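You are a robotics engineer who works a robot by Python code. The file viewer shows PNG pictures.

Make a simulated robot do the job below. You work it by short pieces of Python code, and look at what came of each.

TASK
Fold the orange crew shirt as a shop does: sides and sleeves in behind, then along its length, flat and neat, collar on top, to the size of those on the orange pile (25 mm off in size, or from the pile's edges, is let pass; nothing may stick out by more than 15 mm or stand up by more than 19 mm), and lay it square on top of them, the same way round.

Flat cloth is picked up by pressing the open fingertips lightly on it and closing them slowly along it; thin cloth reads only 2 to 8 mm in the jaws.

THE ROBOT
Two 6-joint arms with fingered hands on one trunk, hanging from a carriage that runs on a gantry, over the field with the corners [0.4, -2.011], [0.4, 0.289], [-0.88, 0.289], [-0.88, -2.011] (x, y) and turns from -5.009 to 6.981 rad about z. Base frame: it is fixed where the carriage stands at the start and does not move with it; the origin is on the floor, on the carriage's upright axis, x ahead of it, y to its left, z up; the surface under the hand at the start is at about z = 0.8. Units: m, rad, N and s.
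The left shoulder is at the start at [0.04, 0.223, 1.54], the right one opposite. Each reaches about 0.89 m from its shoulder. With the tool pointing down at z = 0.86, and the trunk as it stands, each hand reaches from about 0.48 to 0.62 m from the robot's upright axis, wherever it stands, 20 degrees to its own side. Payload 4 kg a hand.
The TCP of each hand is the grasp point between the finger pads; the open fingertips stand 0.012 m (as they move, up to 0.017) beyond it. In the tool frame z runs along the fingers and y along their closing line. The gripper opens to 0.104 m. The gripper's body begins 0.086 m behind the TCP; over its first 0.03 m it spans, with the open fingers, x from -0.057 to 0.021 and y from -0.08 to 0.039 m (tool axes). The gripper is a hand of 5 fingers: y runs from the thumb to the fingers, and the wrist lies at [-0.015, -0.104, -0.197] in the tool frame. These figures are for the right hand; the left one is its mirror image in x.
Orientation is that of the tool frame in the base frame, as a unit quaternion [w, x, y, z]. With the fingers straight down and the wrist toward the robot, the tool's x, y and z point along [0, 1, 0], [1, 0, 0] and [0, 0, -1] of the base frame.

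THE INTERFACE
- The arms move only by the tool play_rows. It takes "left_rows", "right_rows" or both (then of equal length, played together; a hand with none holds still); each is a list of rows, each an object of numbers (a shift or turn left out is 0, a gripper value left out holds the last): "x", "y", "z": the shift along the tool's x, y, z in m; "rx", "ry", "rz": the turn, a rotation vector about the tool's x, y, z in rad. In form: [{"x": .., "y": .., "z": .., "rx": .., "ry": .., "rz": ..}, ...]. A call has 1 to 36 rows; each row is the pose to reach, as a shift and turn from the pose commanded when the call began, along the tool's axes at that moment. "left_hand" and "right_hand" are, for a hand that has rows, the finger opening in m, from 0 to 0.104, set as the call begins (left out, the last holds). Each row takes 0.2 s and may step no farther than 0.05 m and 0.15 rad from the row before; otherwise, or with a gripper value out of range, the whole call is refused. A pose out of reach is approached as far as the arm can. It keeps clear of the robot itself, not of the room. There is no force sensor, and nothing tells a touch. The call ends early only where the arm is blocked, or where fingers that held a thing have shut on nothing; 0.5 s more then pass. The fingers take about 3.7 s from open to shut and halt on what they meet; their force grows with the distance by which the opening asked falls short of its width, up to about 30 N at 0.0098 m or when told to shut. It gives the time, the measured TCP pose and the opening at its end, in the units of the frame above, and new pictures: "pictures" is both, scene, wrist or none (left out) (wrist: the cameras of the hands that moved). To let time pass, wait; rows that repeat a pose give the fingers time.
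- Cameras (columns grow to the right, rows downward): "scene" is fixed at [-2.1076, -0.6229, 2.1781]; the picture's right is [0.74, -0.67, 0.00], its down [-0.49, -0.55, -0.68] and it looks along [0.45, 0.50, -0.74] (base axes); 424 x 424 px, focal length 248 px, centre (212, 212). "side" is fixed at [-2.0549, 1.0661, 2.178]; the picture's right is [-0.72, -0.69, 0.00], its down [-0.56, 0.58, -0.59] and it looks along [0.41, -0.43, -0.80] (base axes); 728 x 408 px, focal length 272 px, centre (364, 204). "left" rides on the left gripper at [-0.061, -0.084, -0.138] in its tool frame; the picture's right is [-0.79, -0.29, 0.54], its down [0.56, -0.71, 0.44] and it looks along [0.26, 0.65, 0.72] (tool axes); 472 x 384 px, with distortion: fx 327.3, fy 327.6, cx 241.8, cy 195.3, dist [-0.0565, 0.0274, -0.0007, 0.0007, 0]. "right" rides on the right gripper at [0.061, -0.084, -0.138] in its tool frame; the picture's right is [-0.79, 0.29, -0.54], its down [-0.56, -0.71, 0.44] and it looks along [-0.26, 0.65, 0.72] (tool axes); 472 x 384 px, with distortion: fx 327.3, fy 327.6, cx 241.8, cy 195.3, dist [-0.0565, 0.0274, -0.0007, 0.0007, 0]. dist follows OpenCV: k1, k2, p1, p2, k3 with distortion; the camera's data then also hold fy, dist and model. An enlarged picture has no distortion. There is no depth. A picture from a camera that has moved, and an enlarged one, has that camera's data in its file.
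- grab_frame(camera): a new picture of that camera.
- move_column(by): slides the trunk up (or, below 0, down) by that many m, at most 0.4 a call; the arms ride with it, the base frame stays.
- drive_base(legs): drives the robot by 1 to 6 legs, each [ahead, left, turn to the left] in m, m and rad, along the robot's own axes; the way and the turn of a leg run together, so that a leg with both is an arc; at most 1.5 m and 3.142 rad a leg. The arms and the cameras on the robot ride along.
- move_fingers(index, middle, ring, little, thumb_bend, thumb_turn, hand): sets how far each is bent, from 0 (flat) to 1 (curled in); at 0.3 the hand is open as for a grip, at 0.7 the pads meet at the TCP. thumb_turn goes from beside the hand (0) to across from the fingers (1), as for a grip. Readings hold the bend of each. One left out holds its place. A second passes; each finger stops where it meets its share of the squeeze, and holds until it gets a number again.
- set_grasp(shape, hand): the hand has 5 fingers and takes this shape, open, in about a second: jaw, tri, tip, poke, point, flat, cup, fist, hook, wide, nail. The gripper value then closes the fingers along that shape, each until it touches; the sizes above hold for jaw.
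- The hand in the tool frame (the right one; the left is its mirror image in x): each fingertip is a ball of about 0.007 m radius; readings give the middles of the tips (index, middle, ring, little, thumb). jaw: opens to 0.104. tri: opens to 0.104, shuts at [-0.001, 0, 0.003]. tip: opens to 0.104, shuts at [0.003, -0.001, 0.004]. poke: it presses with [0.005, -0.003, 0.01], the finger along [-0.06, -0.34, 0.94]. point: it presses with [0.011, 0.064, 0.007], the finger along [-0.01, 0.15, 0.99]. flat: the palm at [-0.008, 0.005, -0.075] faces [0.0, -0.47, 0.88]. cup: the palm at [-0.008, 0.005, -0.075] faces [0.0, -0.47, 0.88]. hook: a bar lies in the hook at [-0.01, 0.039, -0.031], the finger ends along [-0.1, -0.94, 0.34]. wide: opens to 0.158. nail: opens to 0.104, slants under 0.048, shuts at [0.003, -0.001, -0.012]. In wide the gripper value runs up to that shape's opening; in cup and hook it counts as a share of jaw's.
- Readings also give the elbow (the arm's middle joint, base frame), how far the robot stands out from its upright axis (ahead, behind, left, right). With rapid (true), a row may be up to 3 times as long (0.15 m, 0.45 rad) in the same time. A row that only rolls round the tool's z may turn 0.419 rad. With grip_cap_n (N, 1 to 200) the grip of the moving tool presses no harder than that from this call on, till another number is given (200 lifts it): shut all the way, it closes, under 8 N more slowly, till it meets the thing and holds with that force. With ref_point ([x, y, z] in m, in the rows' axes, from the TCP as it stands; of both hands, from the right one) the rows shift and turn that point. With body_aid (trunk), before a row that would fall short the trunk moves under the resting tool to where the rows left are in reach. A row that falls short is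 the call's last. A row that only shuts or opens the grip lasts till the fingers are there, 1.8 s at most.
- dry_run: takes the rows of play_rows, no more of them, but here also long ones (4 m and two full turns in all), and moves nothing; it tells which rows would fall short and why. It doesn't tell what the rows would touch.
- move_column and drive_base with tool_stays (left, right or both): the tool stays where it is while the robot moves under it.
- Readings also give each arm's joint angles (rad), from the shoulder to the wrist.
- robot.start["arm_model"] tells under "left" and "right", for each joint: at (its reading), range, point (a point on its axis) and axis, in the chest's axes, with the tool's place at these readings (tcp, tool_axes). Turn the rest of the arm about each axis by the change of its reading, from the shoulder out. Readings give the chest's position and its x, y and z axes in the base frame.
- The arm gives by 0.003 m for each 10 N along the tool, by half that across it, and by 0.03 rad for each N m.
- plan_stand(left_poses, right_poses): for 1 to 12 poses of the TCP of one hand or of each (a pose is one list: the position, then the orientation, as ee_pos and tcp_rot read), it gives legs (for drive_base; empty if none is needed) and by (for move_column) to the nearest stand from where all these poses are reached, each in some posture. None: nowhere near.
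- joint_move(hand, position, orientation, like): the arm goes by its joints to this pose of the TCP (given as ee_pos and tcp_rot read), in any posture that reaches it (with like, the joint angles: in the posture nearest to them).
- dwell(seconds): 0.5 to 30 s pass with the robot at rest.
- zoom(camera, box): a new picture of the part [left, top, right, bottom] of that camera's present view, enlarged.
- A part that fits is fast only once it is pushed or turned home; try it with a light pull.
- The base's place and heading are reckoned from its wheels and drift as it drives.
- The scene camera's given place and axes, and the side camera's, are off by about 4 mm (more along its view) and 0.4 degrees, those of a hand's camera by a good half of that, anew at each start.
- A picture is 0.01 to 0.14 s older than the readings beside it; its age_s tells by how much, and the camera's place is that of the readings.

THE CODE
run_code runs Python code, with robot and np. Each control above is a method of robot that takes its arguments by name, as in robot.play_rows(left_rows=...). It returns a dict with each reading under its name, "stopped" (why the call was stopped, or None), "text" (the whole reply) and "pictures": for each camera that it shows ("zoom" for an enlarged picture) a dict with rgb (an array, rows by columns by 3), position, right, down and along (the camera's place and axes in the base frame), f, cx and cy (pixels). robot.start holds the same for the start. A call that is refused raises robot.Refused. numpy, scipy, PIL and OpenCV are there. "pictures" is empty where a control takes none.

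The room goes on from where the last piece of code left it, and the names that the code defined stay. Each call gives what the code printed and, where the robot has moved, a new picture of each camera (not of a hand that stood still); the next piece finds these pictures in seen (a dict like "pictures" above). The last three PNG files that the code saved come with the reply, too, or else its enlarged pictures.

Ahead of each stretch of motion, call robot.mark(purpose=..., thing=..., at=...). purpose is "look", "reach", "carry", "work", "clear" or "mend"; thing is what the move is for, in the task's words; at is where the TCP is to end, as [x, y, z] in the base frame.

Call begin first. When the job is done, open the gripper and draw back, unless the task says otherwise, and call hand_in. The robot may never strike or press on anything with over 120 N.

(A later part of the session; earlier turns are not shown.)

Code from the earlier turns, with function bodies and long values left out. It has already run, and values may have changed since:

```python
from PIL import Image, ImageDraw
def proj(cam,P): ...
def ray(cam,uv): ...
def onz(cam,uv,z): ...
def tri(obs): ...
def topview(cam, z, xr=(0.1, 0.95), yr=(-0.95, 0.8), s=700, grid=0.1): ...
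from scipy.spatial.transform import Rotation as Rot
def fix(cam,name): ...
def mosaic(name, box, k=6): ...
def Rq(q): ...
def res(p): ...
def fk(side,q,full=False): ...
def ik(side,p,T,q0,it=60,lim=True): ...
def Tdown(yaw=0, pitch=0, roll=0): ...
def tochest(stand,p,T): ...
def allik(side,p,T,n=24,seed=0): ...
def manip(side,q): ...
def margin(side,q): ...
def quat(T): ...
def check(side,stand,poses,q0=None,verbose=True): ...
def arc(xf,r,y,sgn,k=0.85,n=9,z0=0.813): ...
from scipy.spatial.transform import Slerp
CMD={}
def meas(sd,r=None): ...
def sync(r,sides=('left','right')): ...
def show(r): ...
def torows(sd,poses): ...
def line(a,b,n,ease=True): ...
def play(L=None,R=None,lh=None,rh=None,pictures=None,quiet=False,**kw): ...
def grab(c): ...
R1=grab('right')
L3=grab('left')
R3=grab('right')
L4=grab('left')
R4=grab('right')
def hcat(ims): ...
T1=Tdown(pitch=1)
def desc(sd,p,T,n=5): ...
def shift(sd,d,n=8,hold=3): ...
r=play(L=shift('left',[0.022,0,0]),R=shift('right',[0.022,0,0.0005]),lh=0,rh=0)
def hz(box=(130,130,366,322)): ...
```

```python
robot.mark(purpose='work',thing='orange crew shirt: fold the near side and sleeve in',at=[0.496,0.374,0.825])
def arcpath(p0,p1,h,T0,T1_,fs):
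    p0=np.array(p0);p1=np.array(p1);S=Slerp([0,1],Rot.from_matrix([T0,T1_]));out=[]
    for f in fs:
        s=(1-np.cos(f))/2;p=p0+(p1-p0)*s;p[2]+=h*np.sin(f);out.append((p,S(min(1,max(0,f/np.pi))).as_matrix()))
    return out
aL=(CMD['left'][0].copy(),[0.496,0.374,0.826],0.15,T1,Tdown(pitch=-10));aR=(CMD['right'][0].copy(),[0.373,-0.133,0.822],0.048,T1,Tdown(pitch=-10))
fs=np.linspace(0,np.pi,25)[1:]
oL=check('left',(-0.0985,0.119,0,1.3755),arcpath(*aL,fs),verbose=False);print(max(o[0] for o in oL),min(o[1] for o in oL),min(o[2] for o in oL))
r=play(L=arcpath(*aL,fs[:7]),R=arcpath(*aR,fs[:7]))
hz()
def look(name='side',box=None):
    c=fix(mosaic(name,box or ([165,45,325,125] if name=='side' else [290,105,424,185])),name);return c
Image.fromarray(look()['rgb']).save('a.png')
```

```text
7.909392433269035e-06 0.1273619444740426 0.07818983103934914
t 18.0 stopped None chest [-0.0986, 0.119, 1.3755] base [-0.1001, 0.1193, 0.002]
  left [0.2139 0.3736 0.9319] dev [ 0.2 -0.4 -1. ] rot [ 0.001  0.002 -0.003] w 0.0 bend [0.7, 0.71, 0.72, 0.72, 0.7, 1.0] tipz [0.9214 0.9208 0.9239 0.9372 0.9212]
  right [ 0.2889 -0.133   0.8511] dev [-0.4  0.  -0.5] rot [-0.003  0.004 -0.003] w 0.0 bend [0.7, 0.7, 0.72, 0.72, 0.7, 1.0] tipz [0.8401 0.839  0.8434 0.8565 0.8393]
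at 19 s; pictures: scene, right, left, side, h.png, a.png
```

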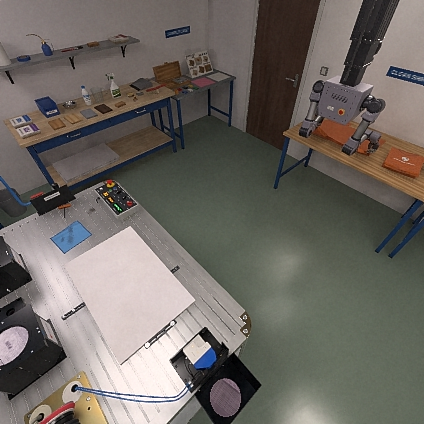

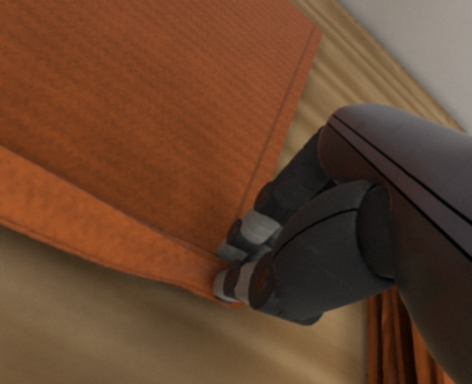

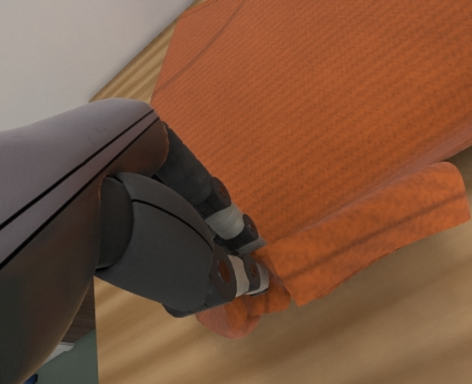

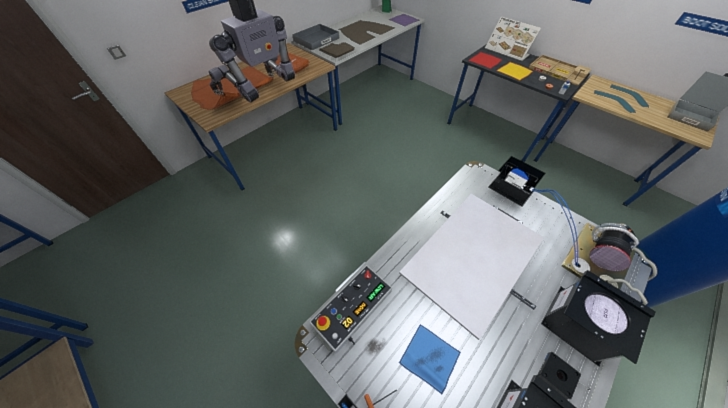

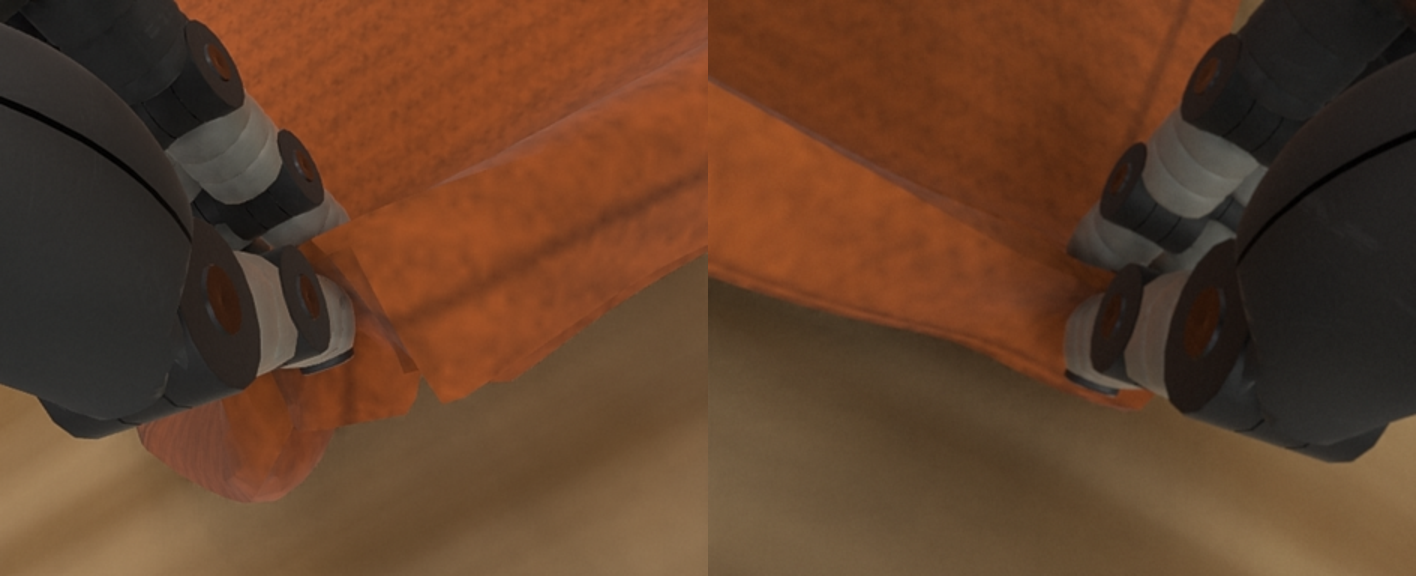

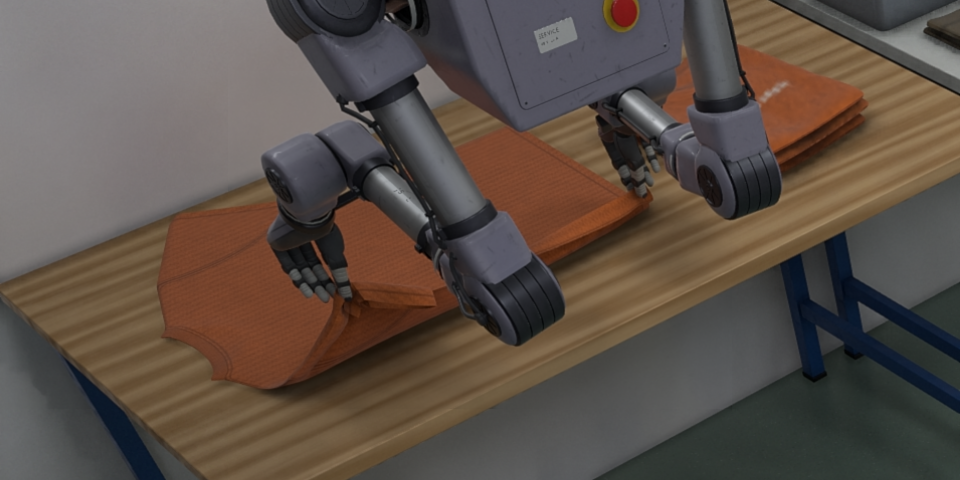

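```python
r=play(L=arcpath(*aL,fs[7:20]),R=arcpath(*aR,fs[7:20]))
hz()
c=look();Image.fromarray(c['rgb']).save('a.png');c2=look('scene');Image.fromarray(c2['rgb']).save('b.png')
```

```text
t 21.8 stopped None chest [-0.0987, 0.1191, 1.3755] base [-0.1001, 0.1193, 0.002]
  left [0.4736 0.3729 0.8994] dev [ 1.1 -1.1 -0.6] rot [ 0.004 -0.002 -0.006] w 0.0 bend [0.7, 0.71, 0.72, 0.72, 0.7, 1.0] tipz [0.8885 0.8882 0.8915 0.9046 0.8898]
  right [ 0.3658 -0.1325  0.8444] dev [-0.2  0.5 -0.9] rot [-0.003  0.005  0.   ] w 0.0 bend [0.7, 0.7, 0.72, 0.72, 0.7, 1.0] tipz [0.8331 0.8317 0.8367 0.8496 0.8338]
at 23 s; pictures: scene, right, left, side, h.png, a.png, b.png
```

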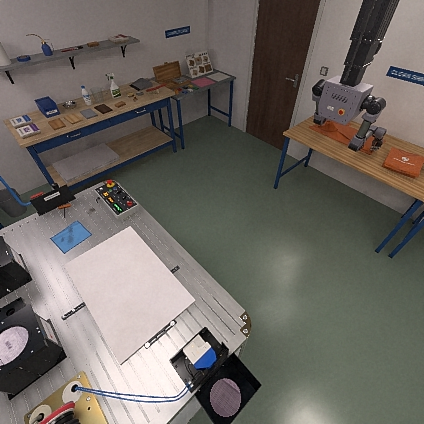

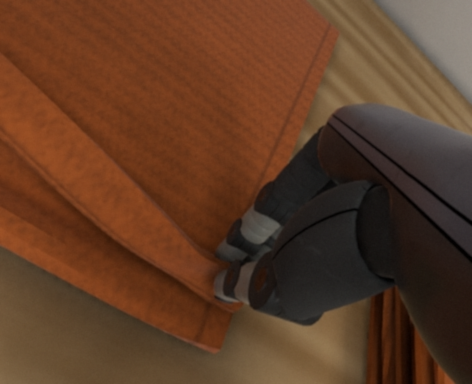

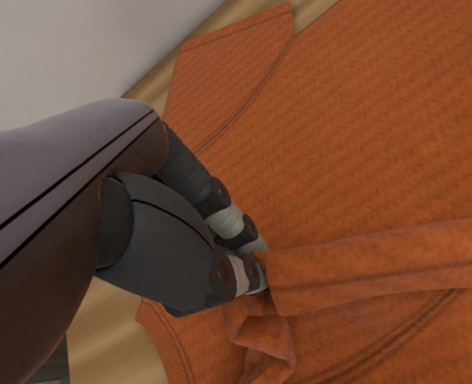

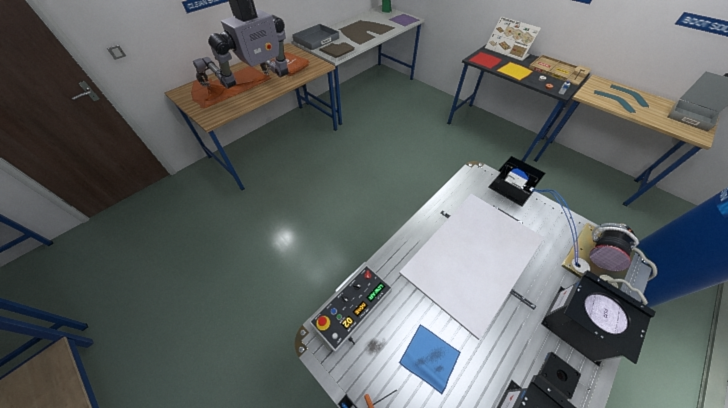

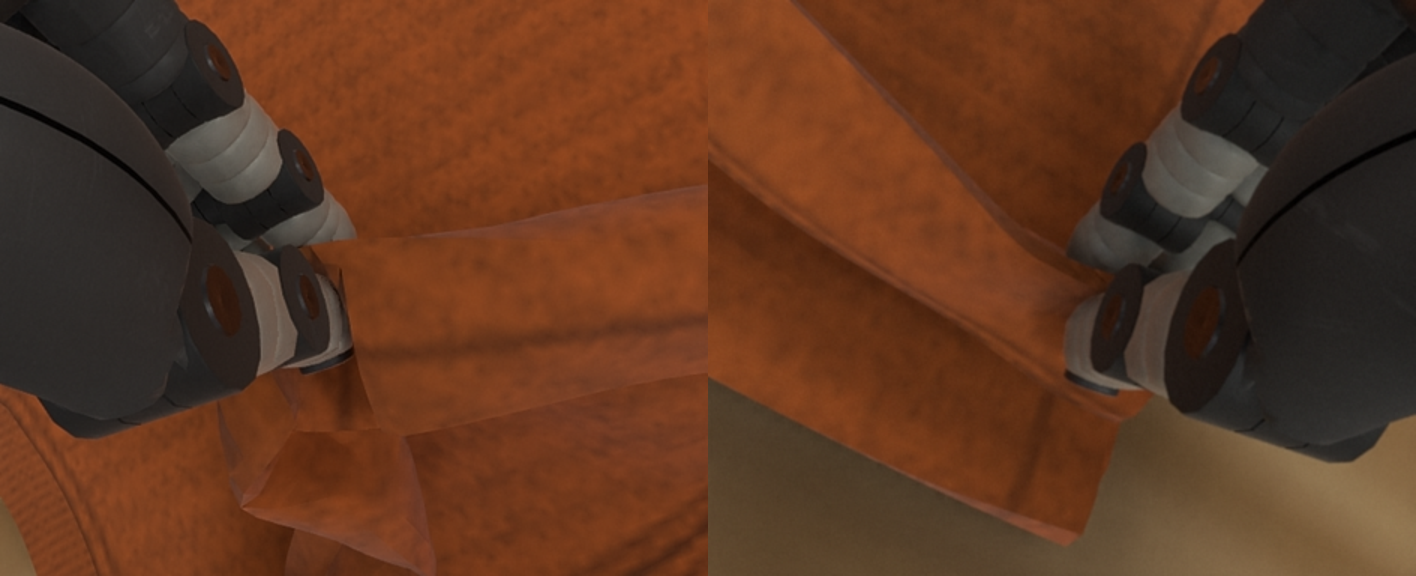

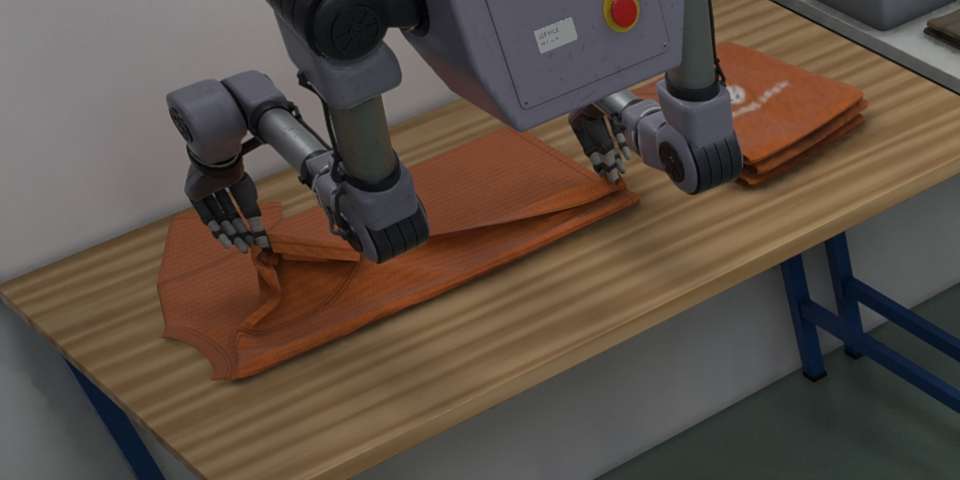

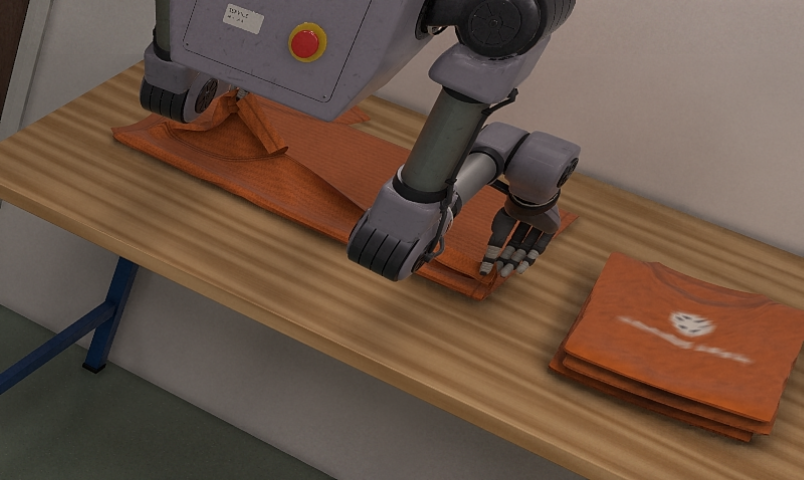

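```python
def tv(c,z=0.806,xr=(0.2,0.88),yr=(-0.25,0.62),s=1400,grid=0.05):return topview(c,z,xr,yr,s,grid)
def vcat(ims):
    W=max(i.size[0] for i in ims);o=Image.new('RGB',(W,sum(i.size[1] for i in ims)));y=0
    for i in ims:o.paste(i,(0,y));y+=i.size[1]
    return o
vcat([tv(c,xr=(0.22,0.6)),tv(c2,xr=(0.22,0.6))]).save('a.png')
topview(grab('right'),0.806,(0.25,0.55),(-0.25,0.1),2000,0.05).save('b.png')
```

```text
at 23 s; pictures: a.png, b.png
```

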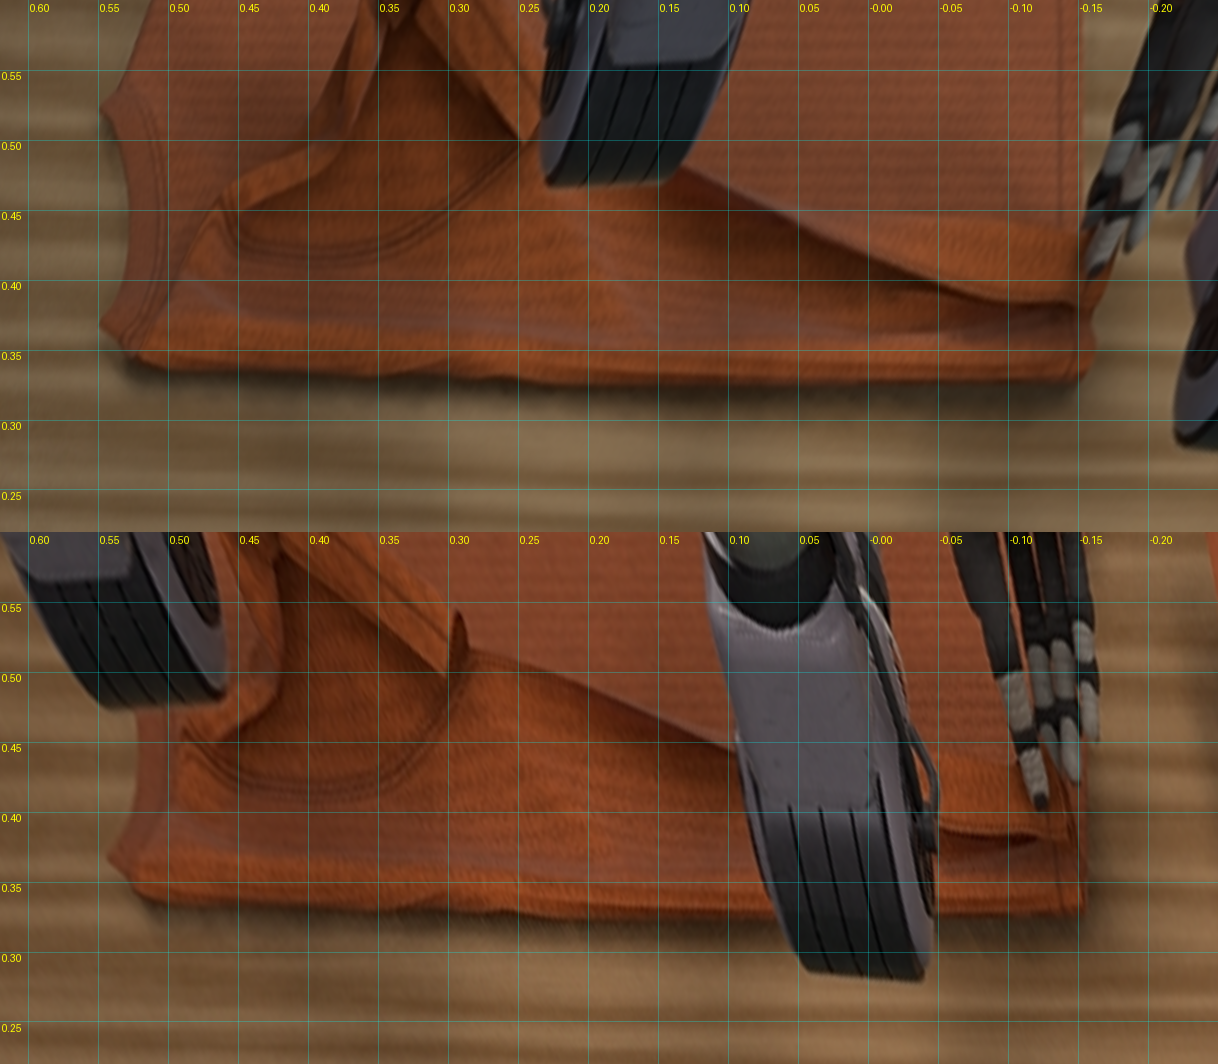

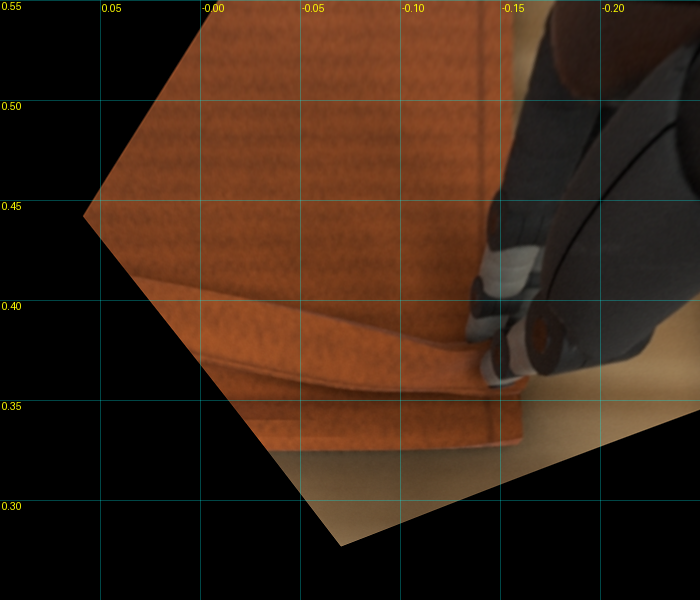

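```python
Te=Tdown(pitch=-10)
r=play(L=line(CMD['left'],([0.486,0.374,0.828],Te),5),R=line(CMD['right'],([0.368,-0.133,0.825],Te),5))
robot.mark(purpose='clear',thing='orange crew shirt: let go of the near flap',at=[0.53,0.374,0.89])
def away(sd,d1,d2,T,n1=6,n2=5):
    a=line(CMD[sd],(CMD[sd][0]+np.array(d1),CMD[sd][1]),n1,False);return a+line(a[-1],(a[-1][0]+np.array(d2),T),n2,False)
r=play(L=away('left',[0.012,0,0.002],[0.03,0,0.06],Tdown()),R=away('right',[0.012,0,0.002],[0.05,0,0.05],Tdown()),lh=0.05,rh=0.05)
c=look();Image.fromarray(c['rgb']).save('a.png');c2=look('scene');Image.fromarray(c2['rgb']).save('b.png')
```

```text
t 24.9 stopped None chest [-0.0984, 0.119, 1.3755] base [-0.1, 0.1193, 0.002]
  left [0.4872 0.3729 0.8272] dev [ 1.2 -1.1 -0.8] rot [-0.    -0.007 -0.004] w 0.0 bend [0.7, 0.71, 0.72, 0.72, 0.7, 1.0] tipz [0.8163 0.8159 0.8193 0.8321 0.8178]
  right [ 0.3678 -0.1332  0.8239] dev [-0.2 -0.2 -1.1] rot [ 0.001  0.002 -0.002] w 0.0 bend [0.7, 0.7, 0.72, 0.72, 0.7, 1.0] tipz [0.8125 0.811  0.8161 0.8288 0.8137]
t 28.0 stopped None chest [-0.0985, 0.119, 1.3755] base [-0.1, 0.1193, 0.002]
  left [0.5294 0.3729 0.8902] dev [ 1.4 -1.1  0.2] rot [ 0.001 -0.001 -0.006] w 0.0501 bend [0.51, 0.51, 0.51, 0.5, 0.51, 1.0] tipz [0.8788 0.8802 0.8829 0.8948 0.8797]
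  right [ 0.43   -0.1339  0.8759] dev [ 0.  -0.9 -1.1] rot [-0.006  0.006  0.   ] w 0.0504 bend [0.5, 0.5, 0.51, 0.51, 0.5, 1.0] tipz [0.8653 0.8651 0.8682 0.8803 0.8652]
at 28 s; pictures: scene, right, left, side, a.png, b.png
```

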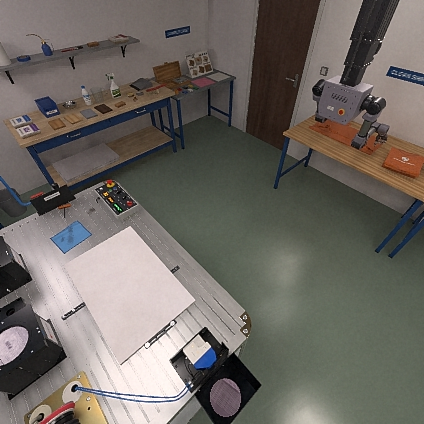

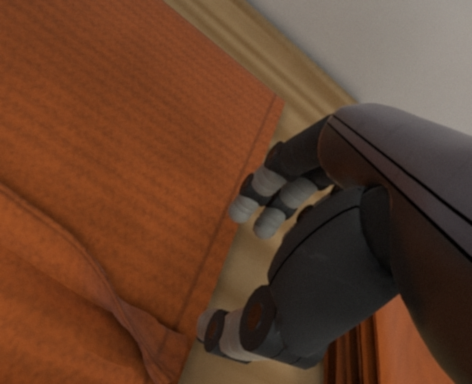

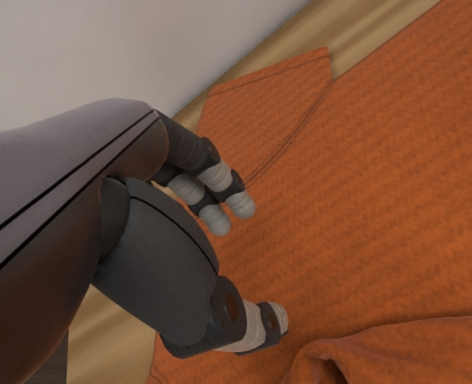

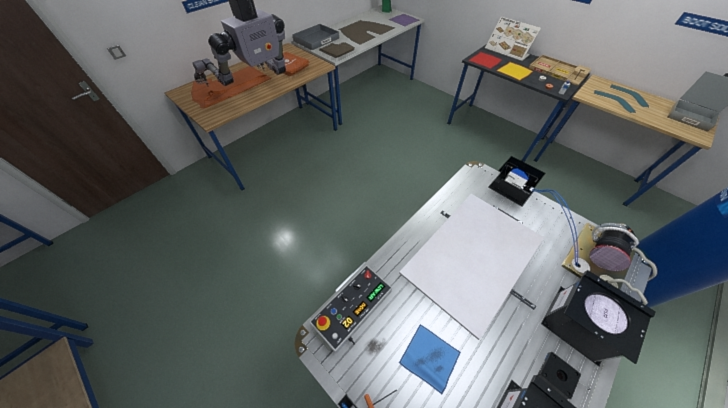

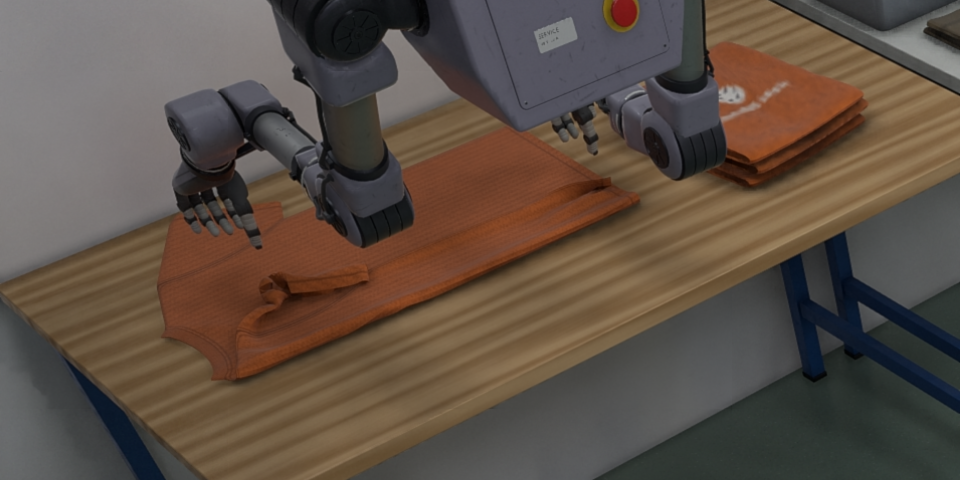

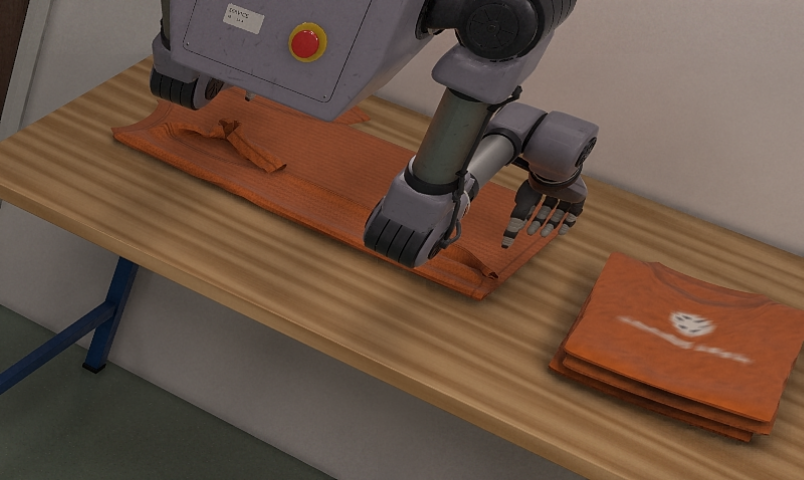

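```python
c=fix(mosaic('side',[195,75,235,110],k=6),'side');c2=fix(mosaic('scene',[305,115,345,145],k=6),'scene')
c3=fix(mosaic('side',[240,65,280,95],k=6),'side');c4=fix(mosaic('scene',[350,135,385,160],k=6),'scene')
up=lambda c,k:Image.fromarray(c['rgb']).resize((c['rgb'].shape[1]*k,c['rgb'].shape[0]*k),Image.BICUBIC)
vcat([hcat([up(c,3),up(c2,3)]),hcat([up(c3,3),up(c4,3)])]).save('a.png')
c=look();c2=look('scene')
vcat([tv(c,xr=(0.26,0.62)),tv(c2,xr=(0.26,0.62))]).save('b.png')
hcat([topview(grab('left'),0.815,(0.35,0.65),(0.2,0.55),2000,0.05),topview(grab('right'),0.815,(0.3,0.6),(-0.25,0.1),2000,0.05)]).save('c.png')
```

```text
at 28 s; pictures: a.png, b.png, c.png
```

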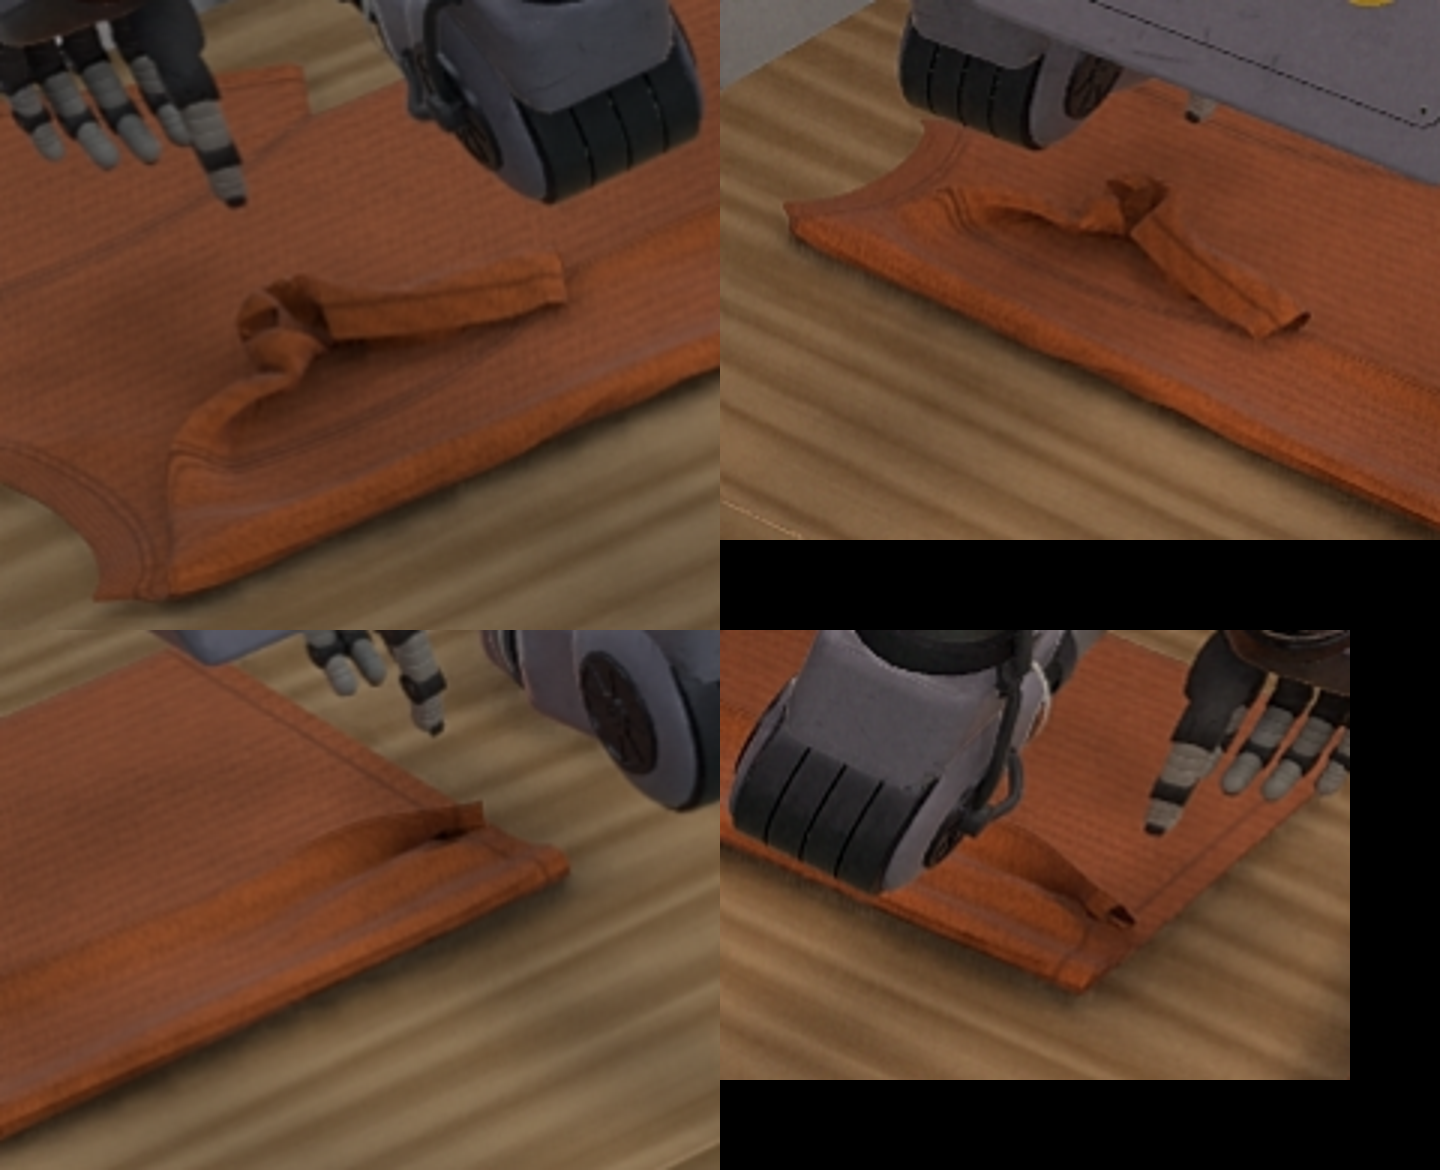

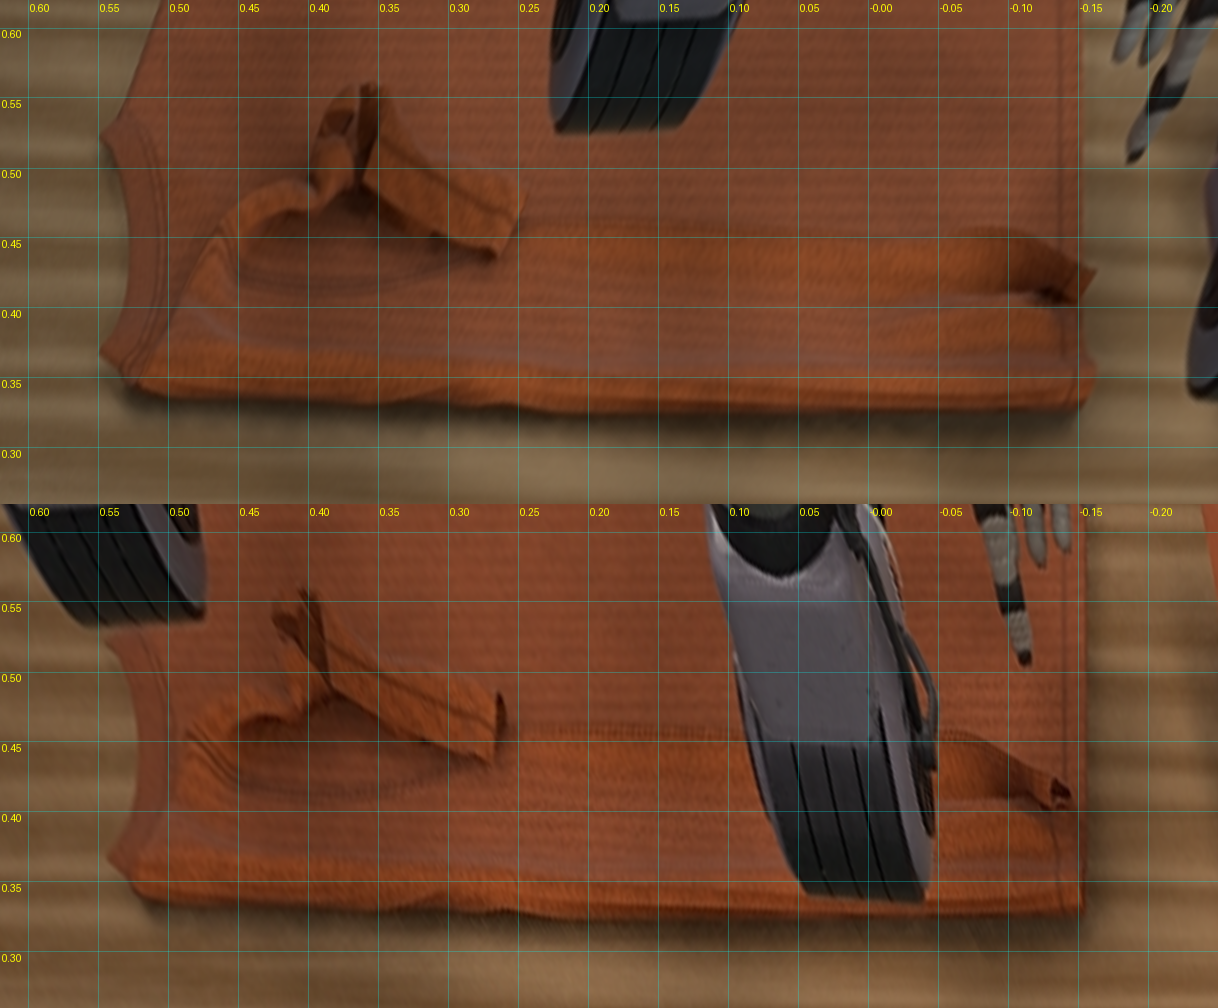

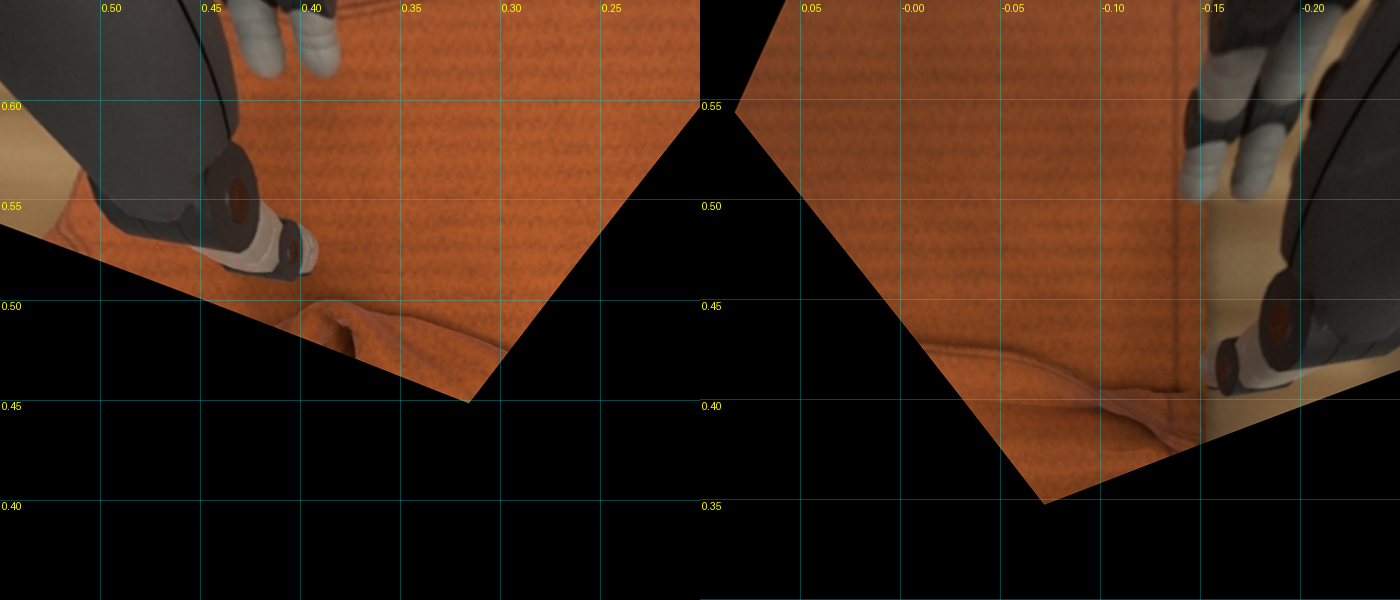

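```python
robot.mark(purpose='mend',thing='orange crew shirt: smooth the curled cuff and hem corner',at=[0.42,0.372,0.816])
T2=Tdown(pitch=2)
r=play(L=line(CMD['left'],([0.418,0.372,0.865],T2),8),R=line(CMD['right'],([0.356,-0.128,0.86],T2),8),lh=0.012,rh=0.012)
hz()
hcat([topview(grab('left'),0.812,(0.33,0.63),(0.2,0.55),2000,0.05),topview(grab('right'),0.812,(0.28,0.58),(-0.25,0.1),2000,0.05)]).save('c.png')
```

```text
t 30.0 stopped None chest [-0.0984, 0.1191, 1.3755] base [-0.1, 0.1193, 0.002]
  left [0.4194 0.3714 0.8643] dev [ 1.4 -0.6 -0.7] rot [ 0.    -0.005 -0.003] w 0.0136 bend [0.66, 0.65, 0.65, 0.65, 0.65, 1.0] tipz [0.8539 0.8541 0.8576 0.8701 0.8536]
  right [ 0.3555 -0.1286  0.8593] dev [-0.5 -0.6 -0.7] rot [ 0.003  0.004 -0.003] w 0.0115 bend [0.65, 0.65, 0.65, 0.66, 0.65, 1.0] tipz [0.8486 0.8488 0.8524 0.8642 0.8494]
at 30 s; pictures: scene, right, left, side, h.png, c.png
```

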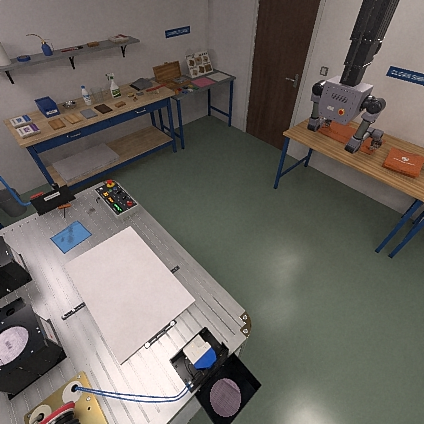

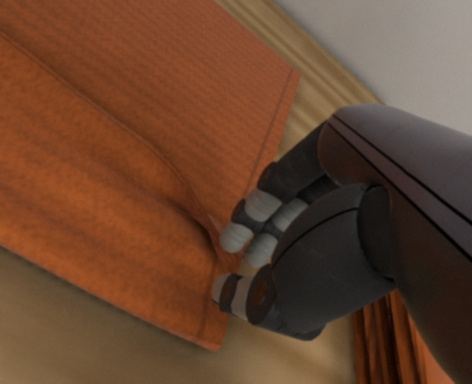

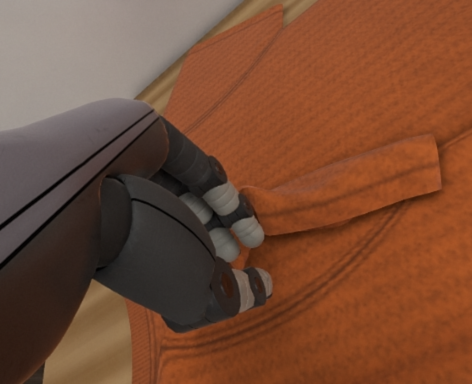

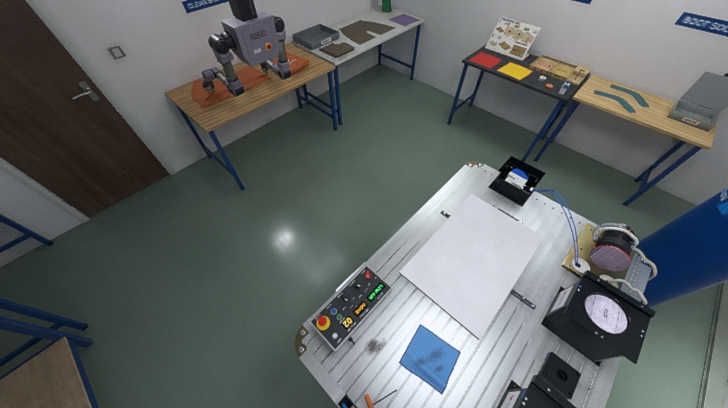

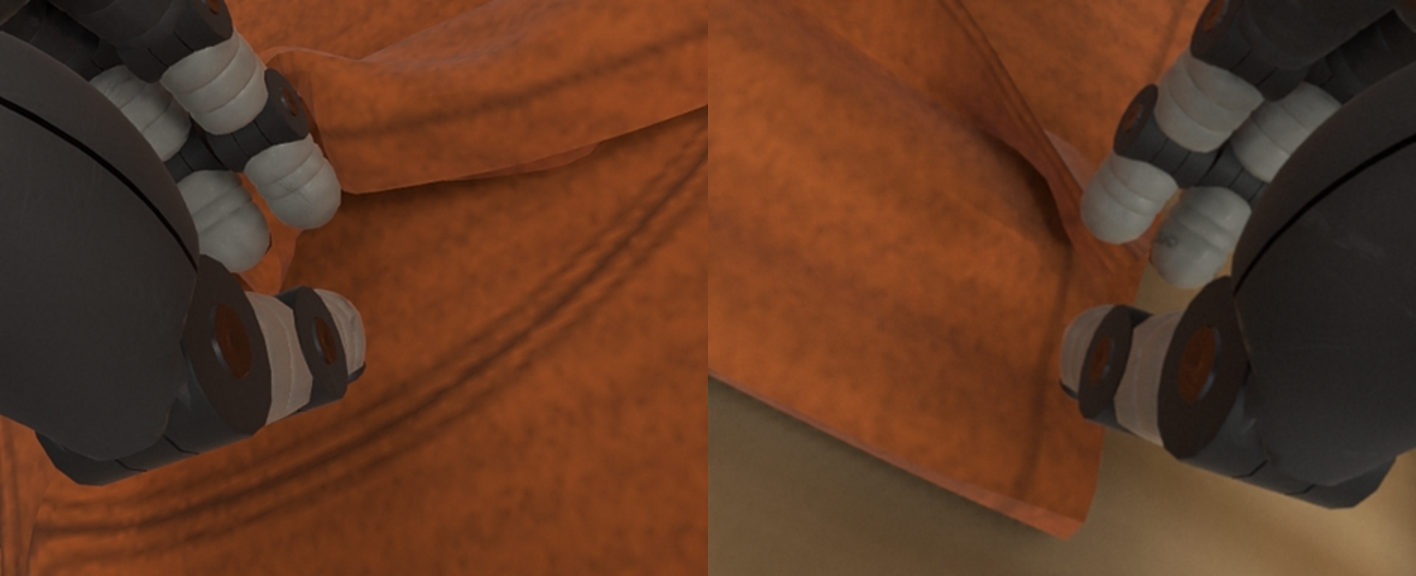

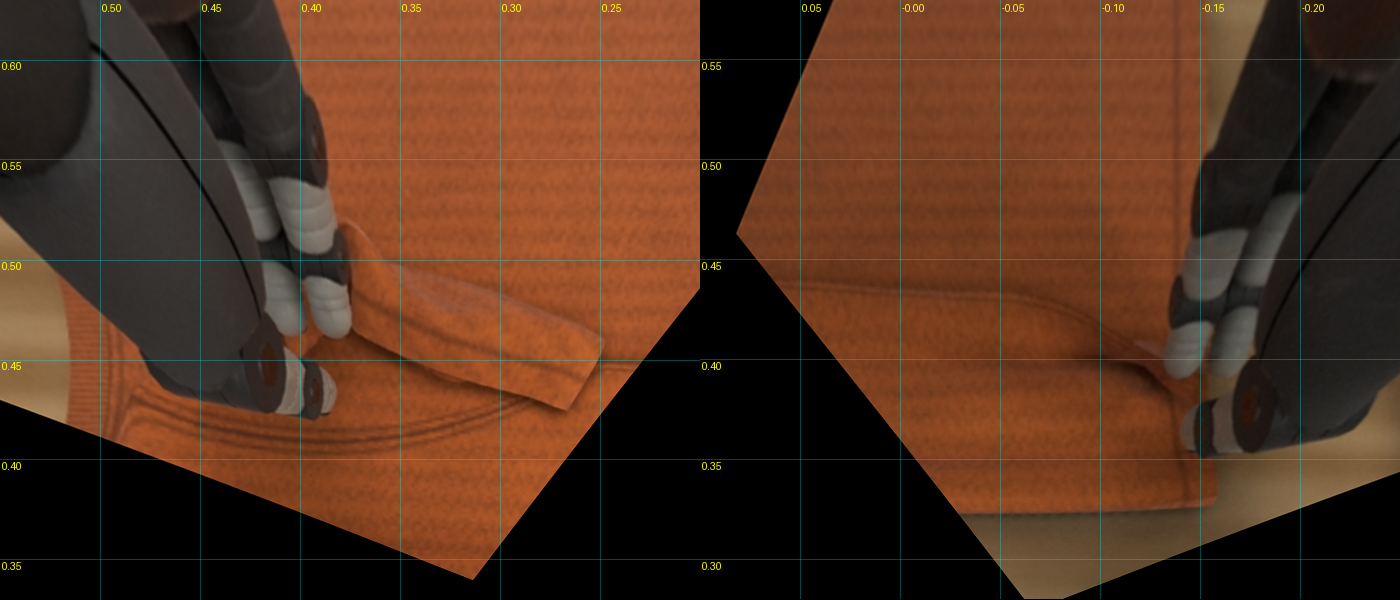

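```python
r=play(L=desc('left',[0.425,0.368,0.8155],T2,4),R=desc('right',[0.353,-0.13,0.8155],T2,4))
r=play(L=shift('left',[0.045,0,0],16,1),R=shift('right',[0.045,0,0],16,1),lh=0.104,rh=0.104)
c=look();Image.fromarray(c['rgb']).save('a.png')
hcat([topview(grab('left'),0.81,(0.35,0.65),(0.2,0.55),2000,0.05),topview(grab('right'),0.81,(0.28,0.58),(-0.25,0.1),2000,0.05)]).save('c.png')
```

```text
t 31.6 stopped None chest [-0.0985, 0.1189, 1.3756] base [-0.1001, 0.1193, 0.002]
  left [0.4267 0.3673 0.8157] dev [ 1.7 -0.7  0.2] rot [ 0.    -0.005 -0.003] w 0.0136 bend [0.66, 0.65, 0.65, 0.65, 0.65, 1.0] tipz [0.8053 0.8055 0.809  0.8215 0.805 ]
  right [ 0.3532 -0.1312  0.8162] dev [ 0.2 -1.2  0.7] rot [ 0.003  0.004 -0.003] w 0.0103 bend [0.65, 0.66, 0.65, 0.66, 0.66, 1.0] tipz [0.8055 0.8053 0.8093 0.8211 0.8061]
t 35.4 stopped None chest [-0.0986, 0.119, 1.3755] base [-0.1001, 0.1193, 0.002]
  left [0.4712 0.3669 0.8153] dev [ 1.2 -1.1 -0.2] rot [ 0.    -0.002 -0.003] w 0.0943 bend [0.3, 0.3, 0.3, 0.3, 0.38, 0.98] tipz [0.8081 0.8063 0.8101 0.8288 0.8046]
  right [ 0.3976 -0.1306  0.8144] dev [-0.4 -0.6 -1.1] rot [ 0.003  0.004 -0.003] w 0.095 bend [0.31, 0.3, 0.3, 0.31, 0.35, 0.98] tipz [0.8066 0.8043 0.8097 0.8272 0.8043]
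at 40 s; pictures: scene, right, left, side, a.png, c.png
```

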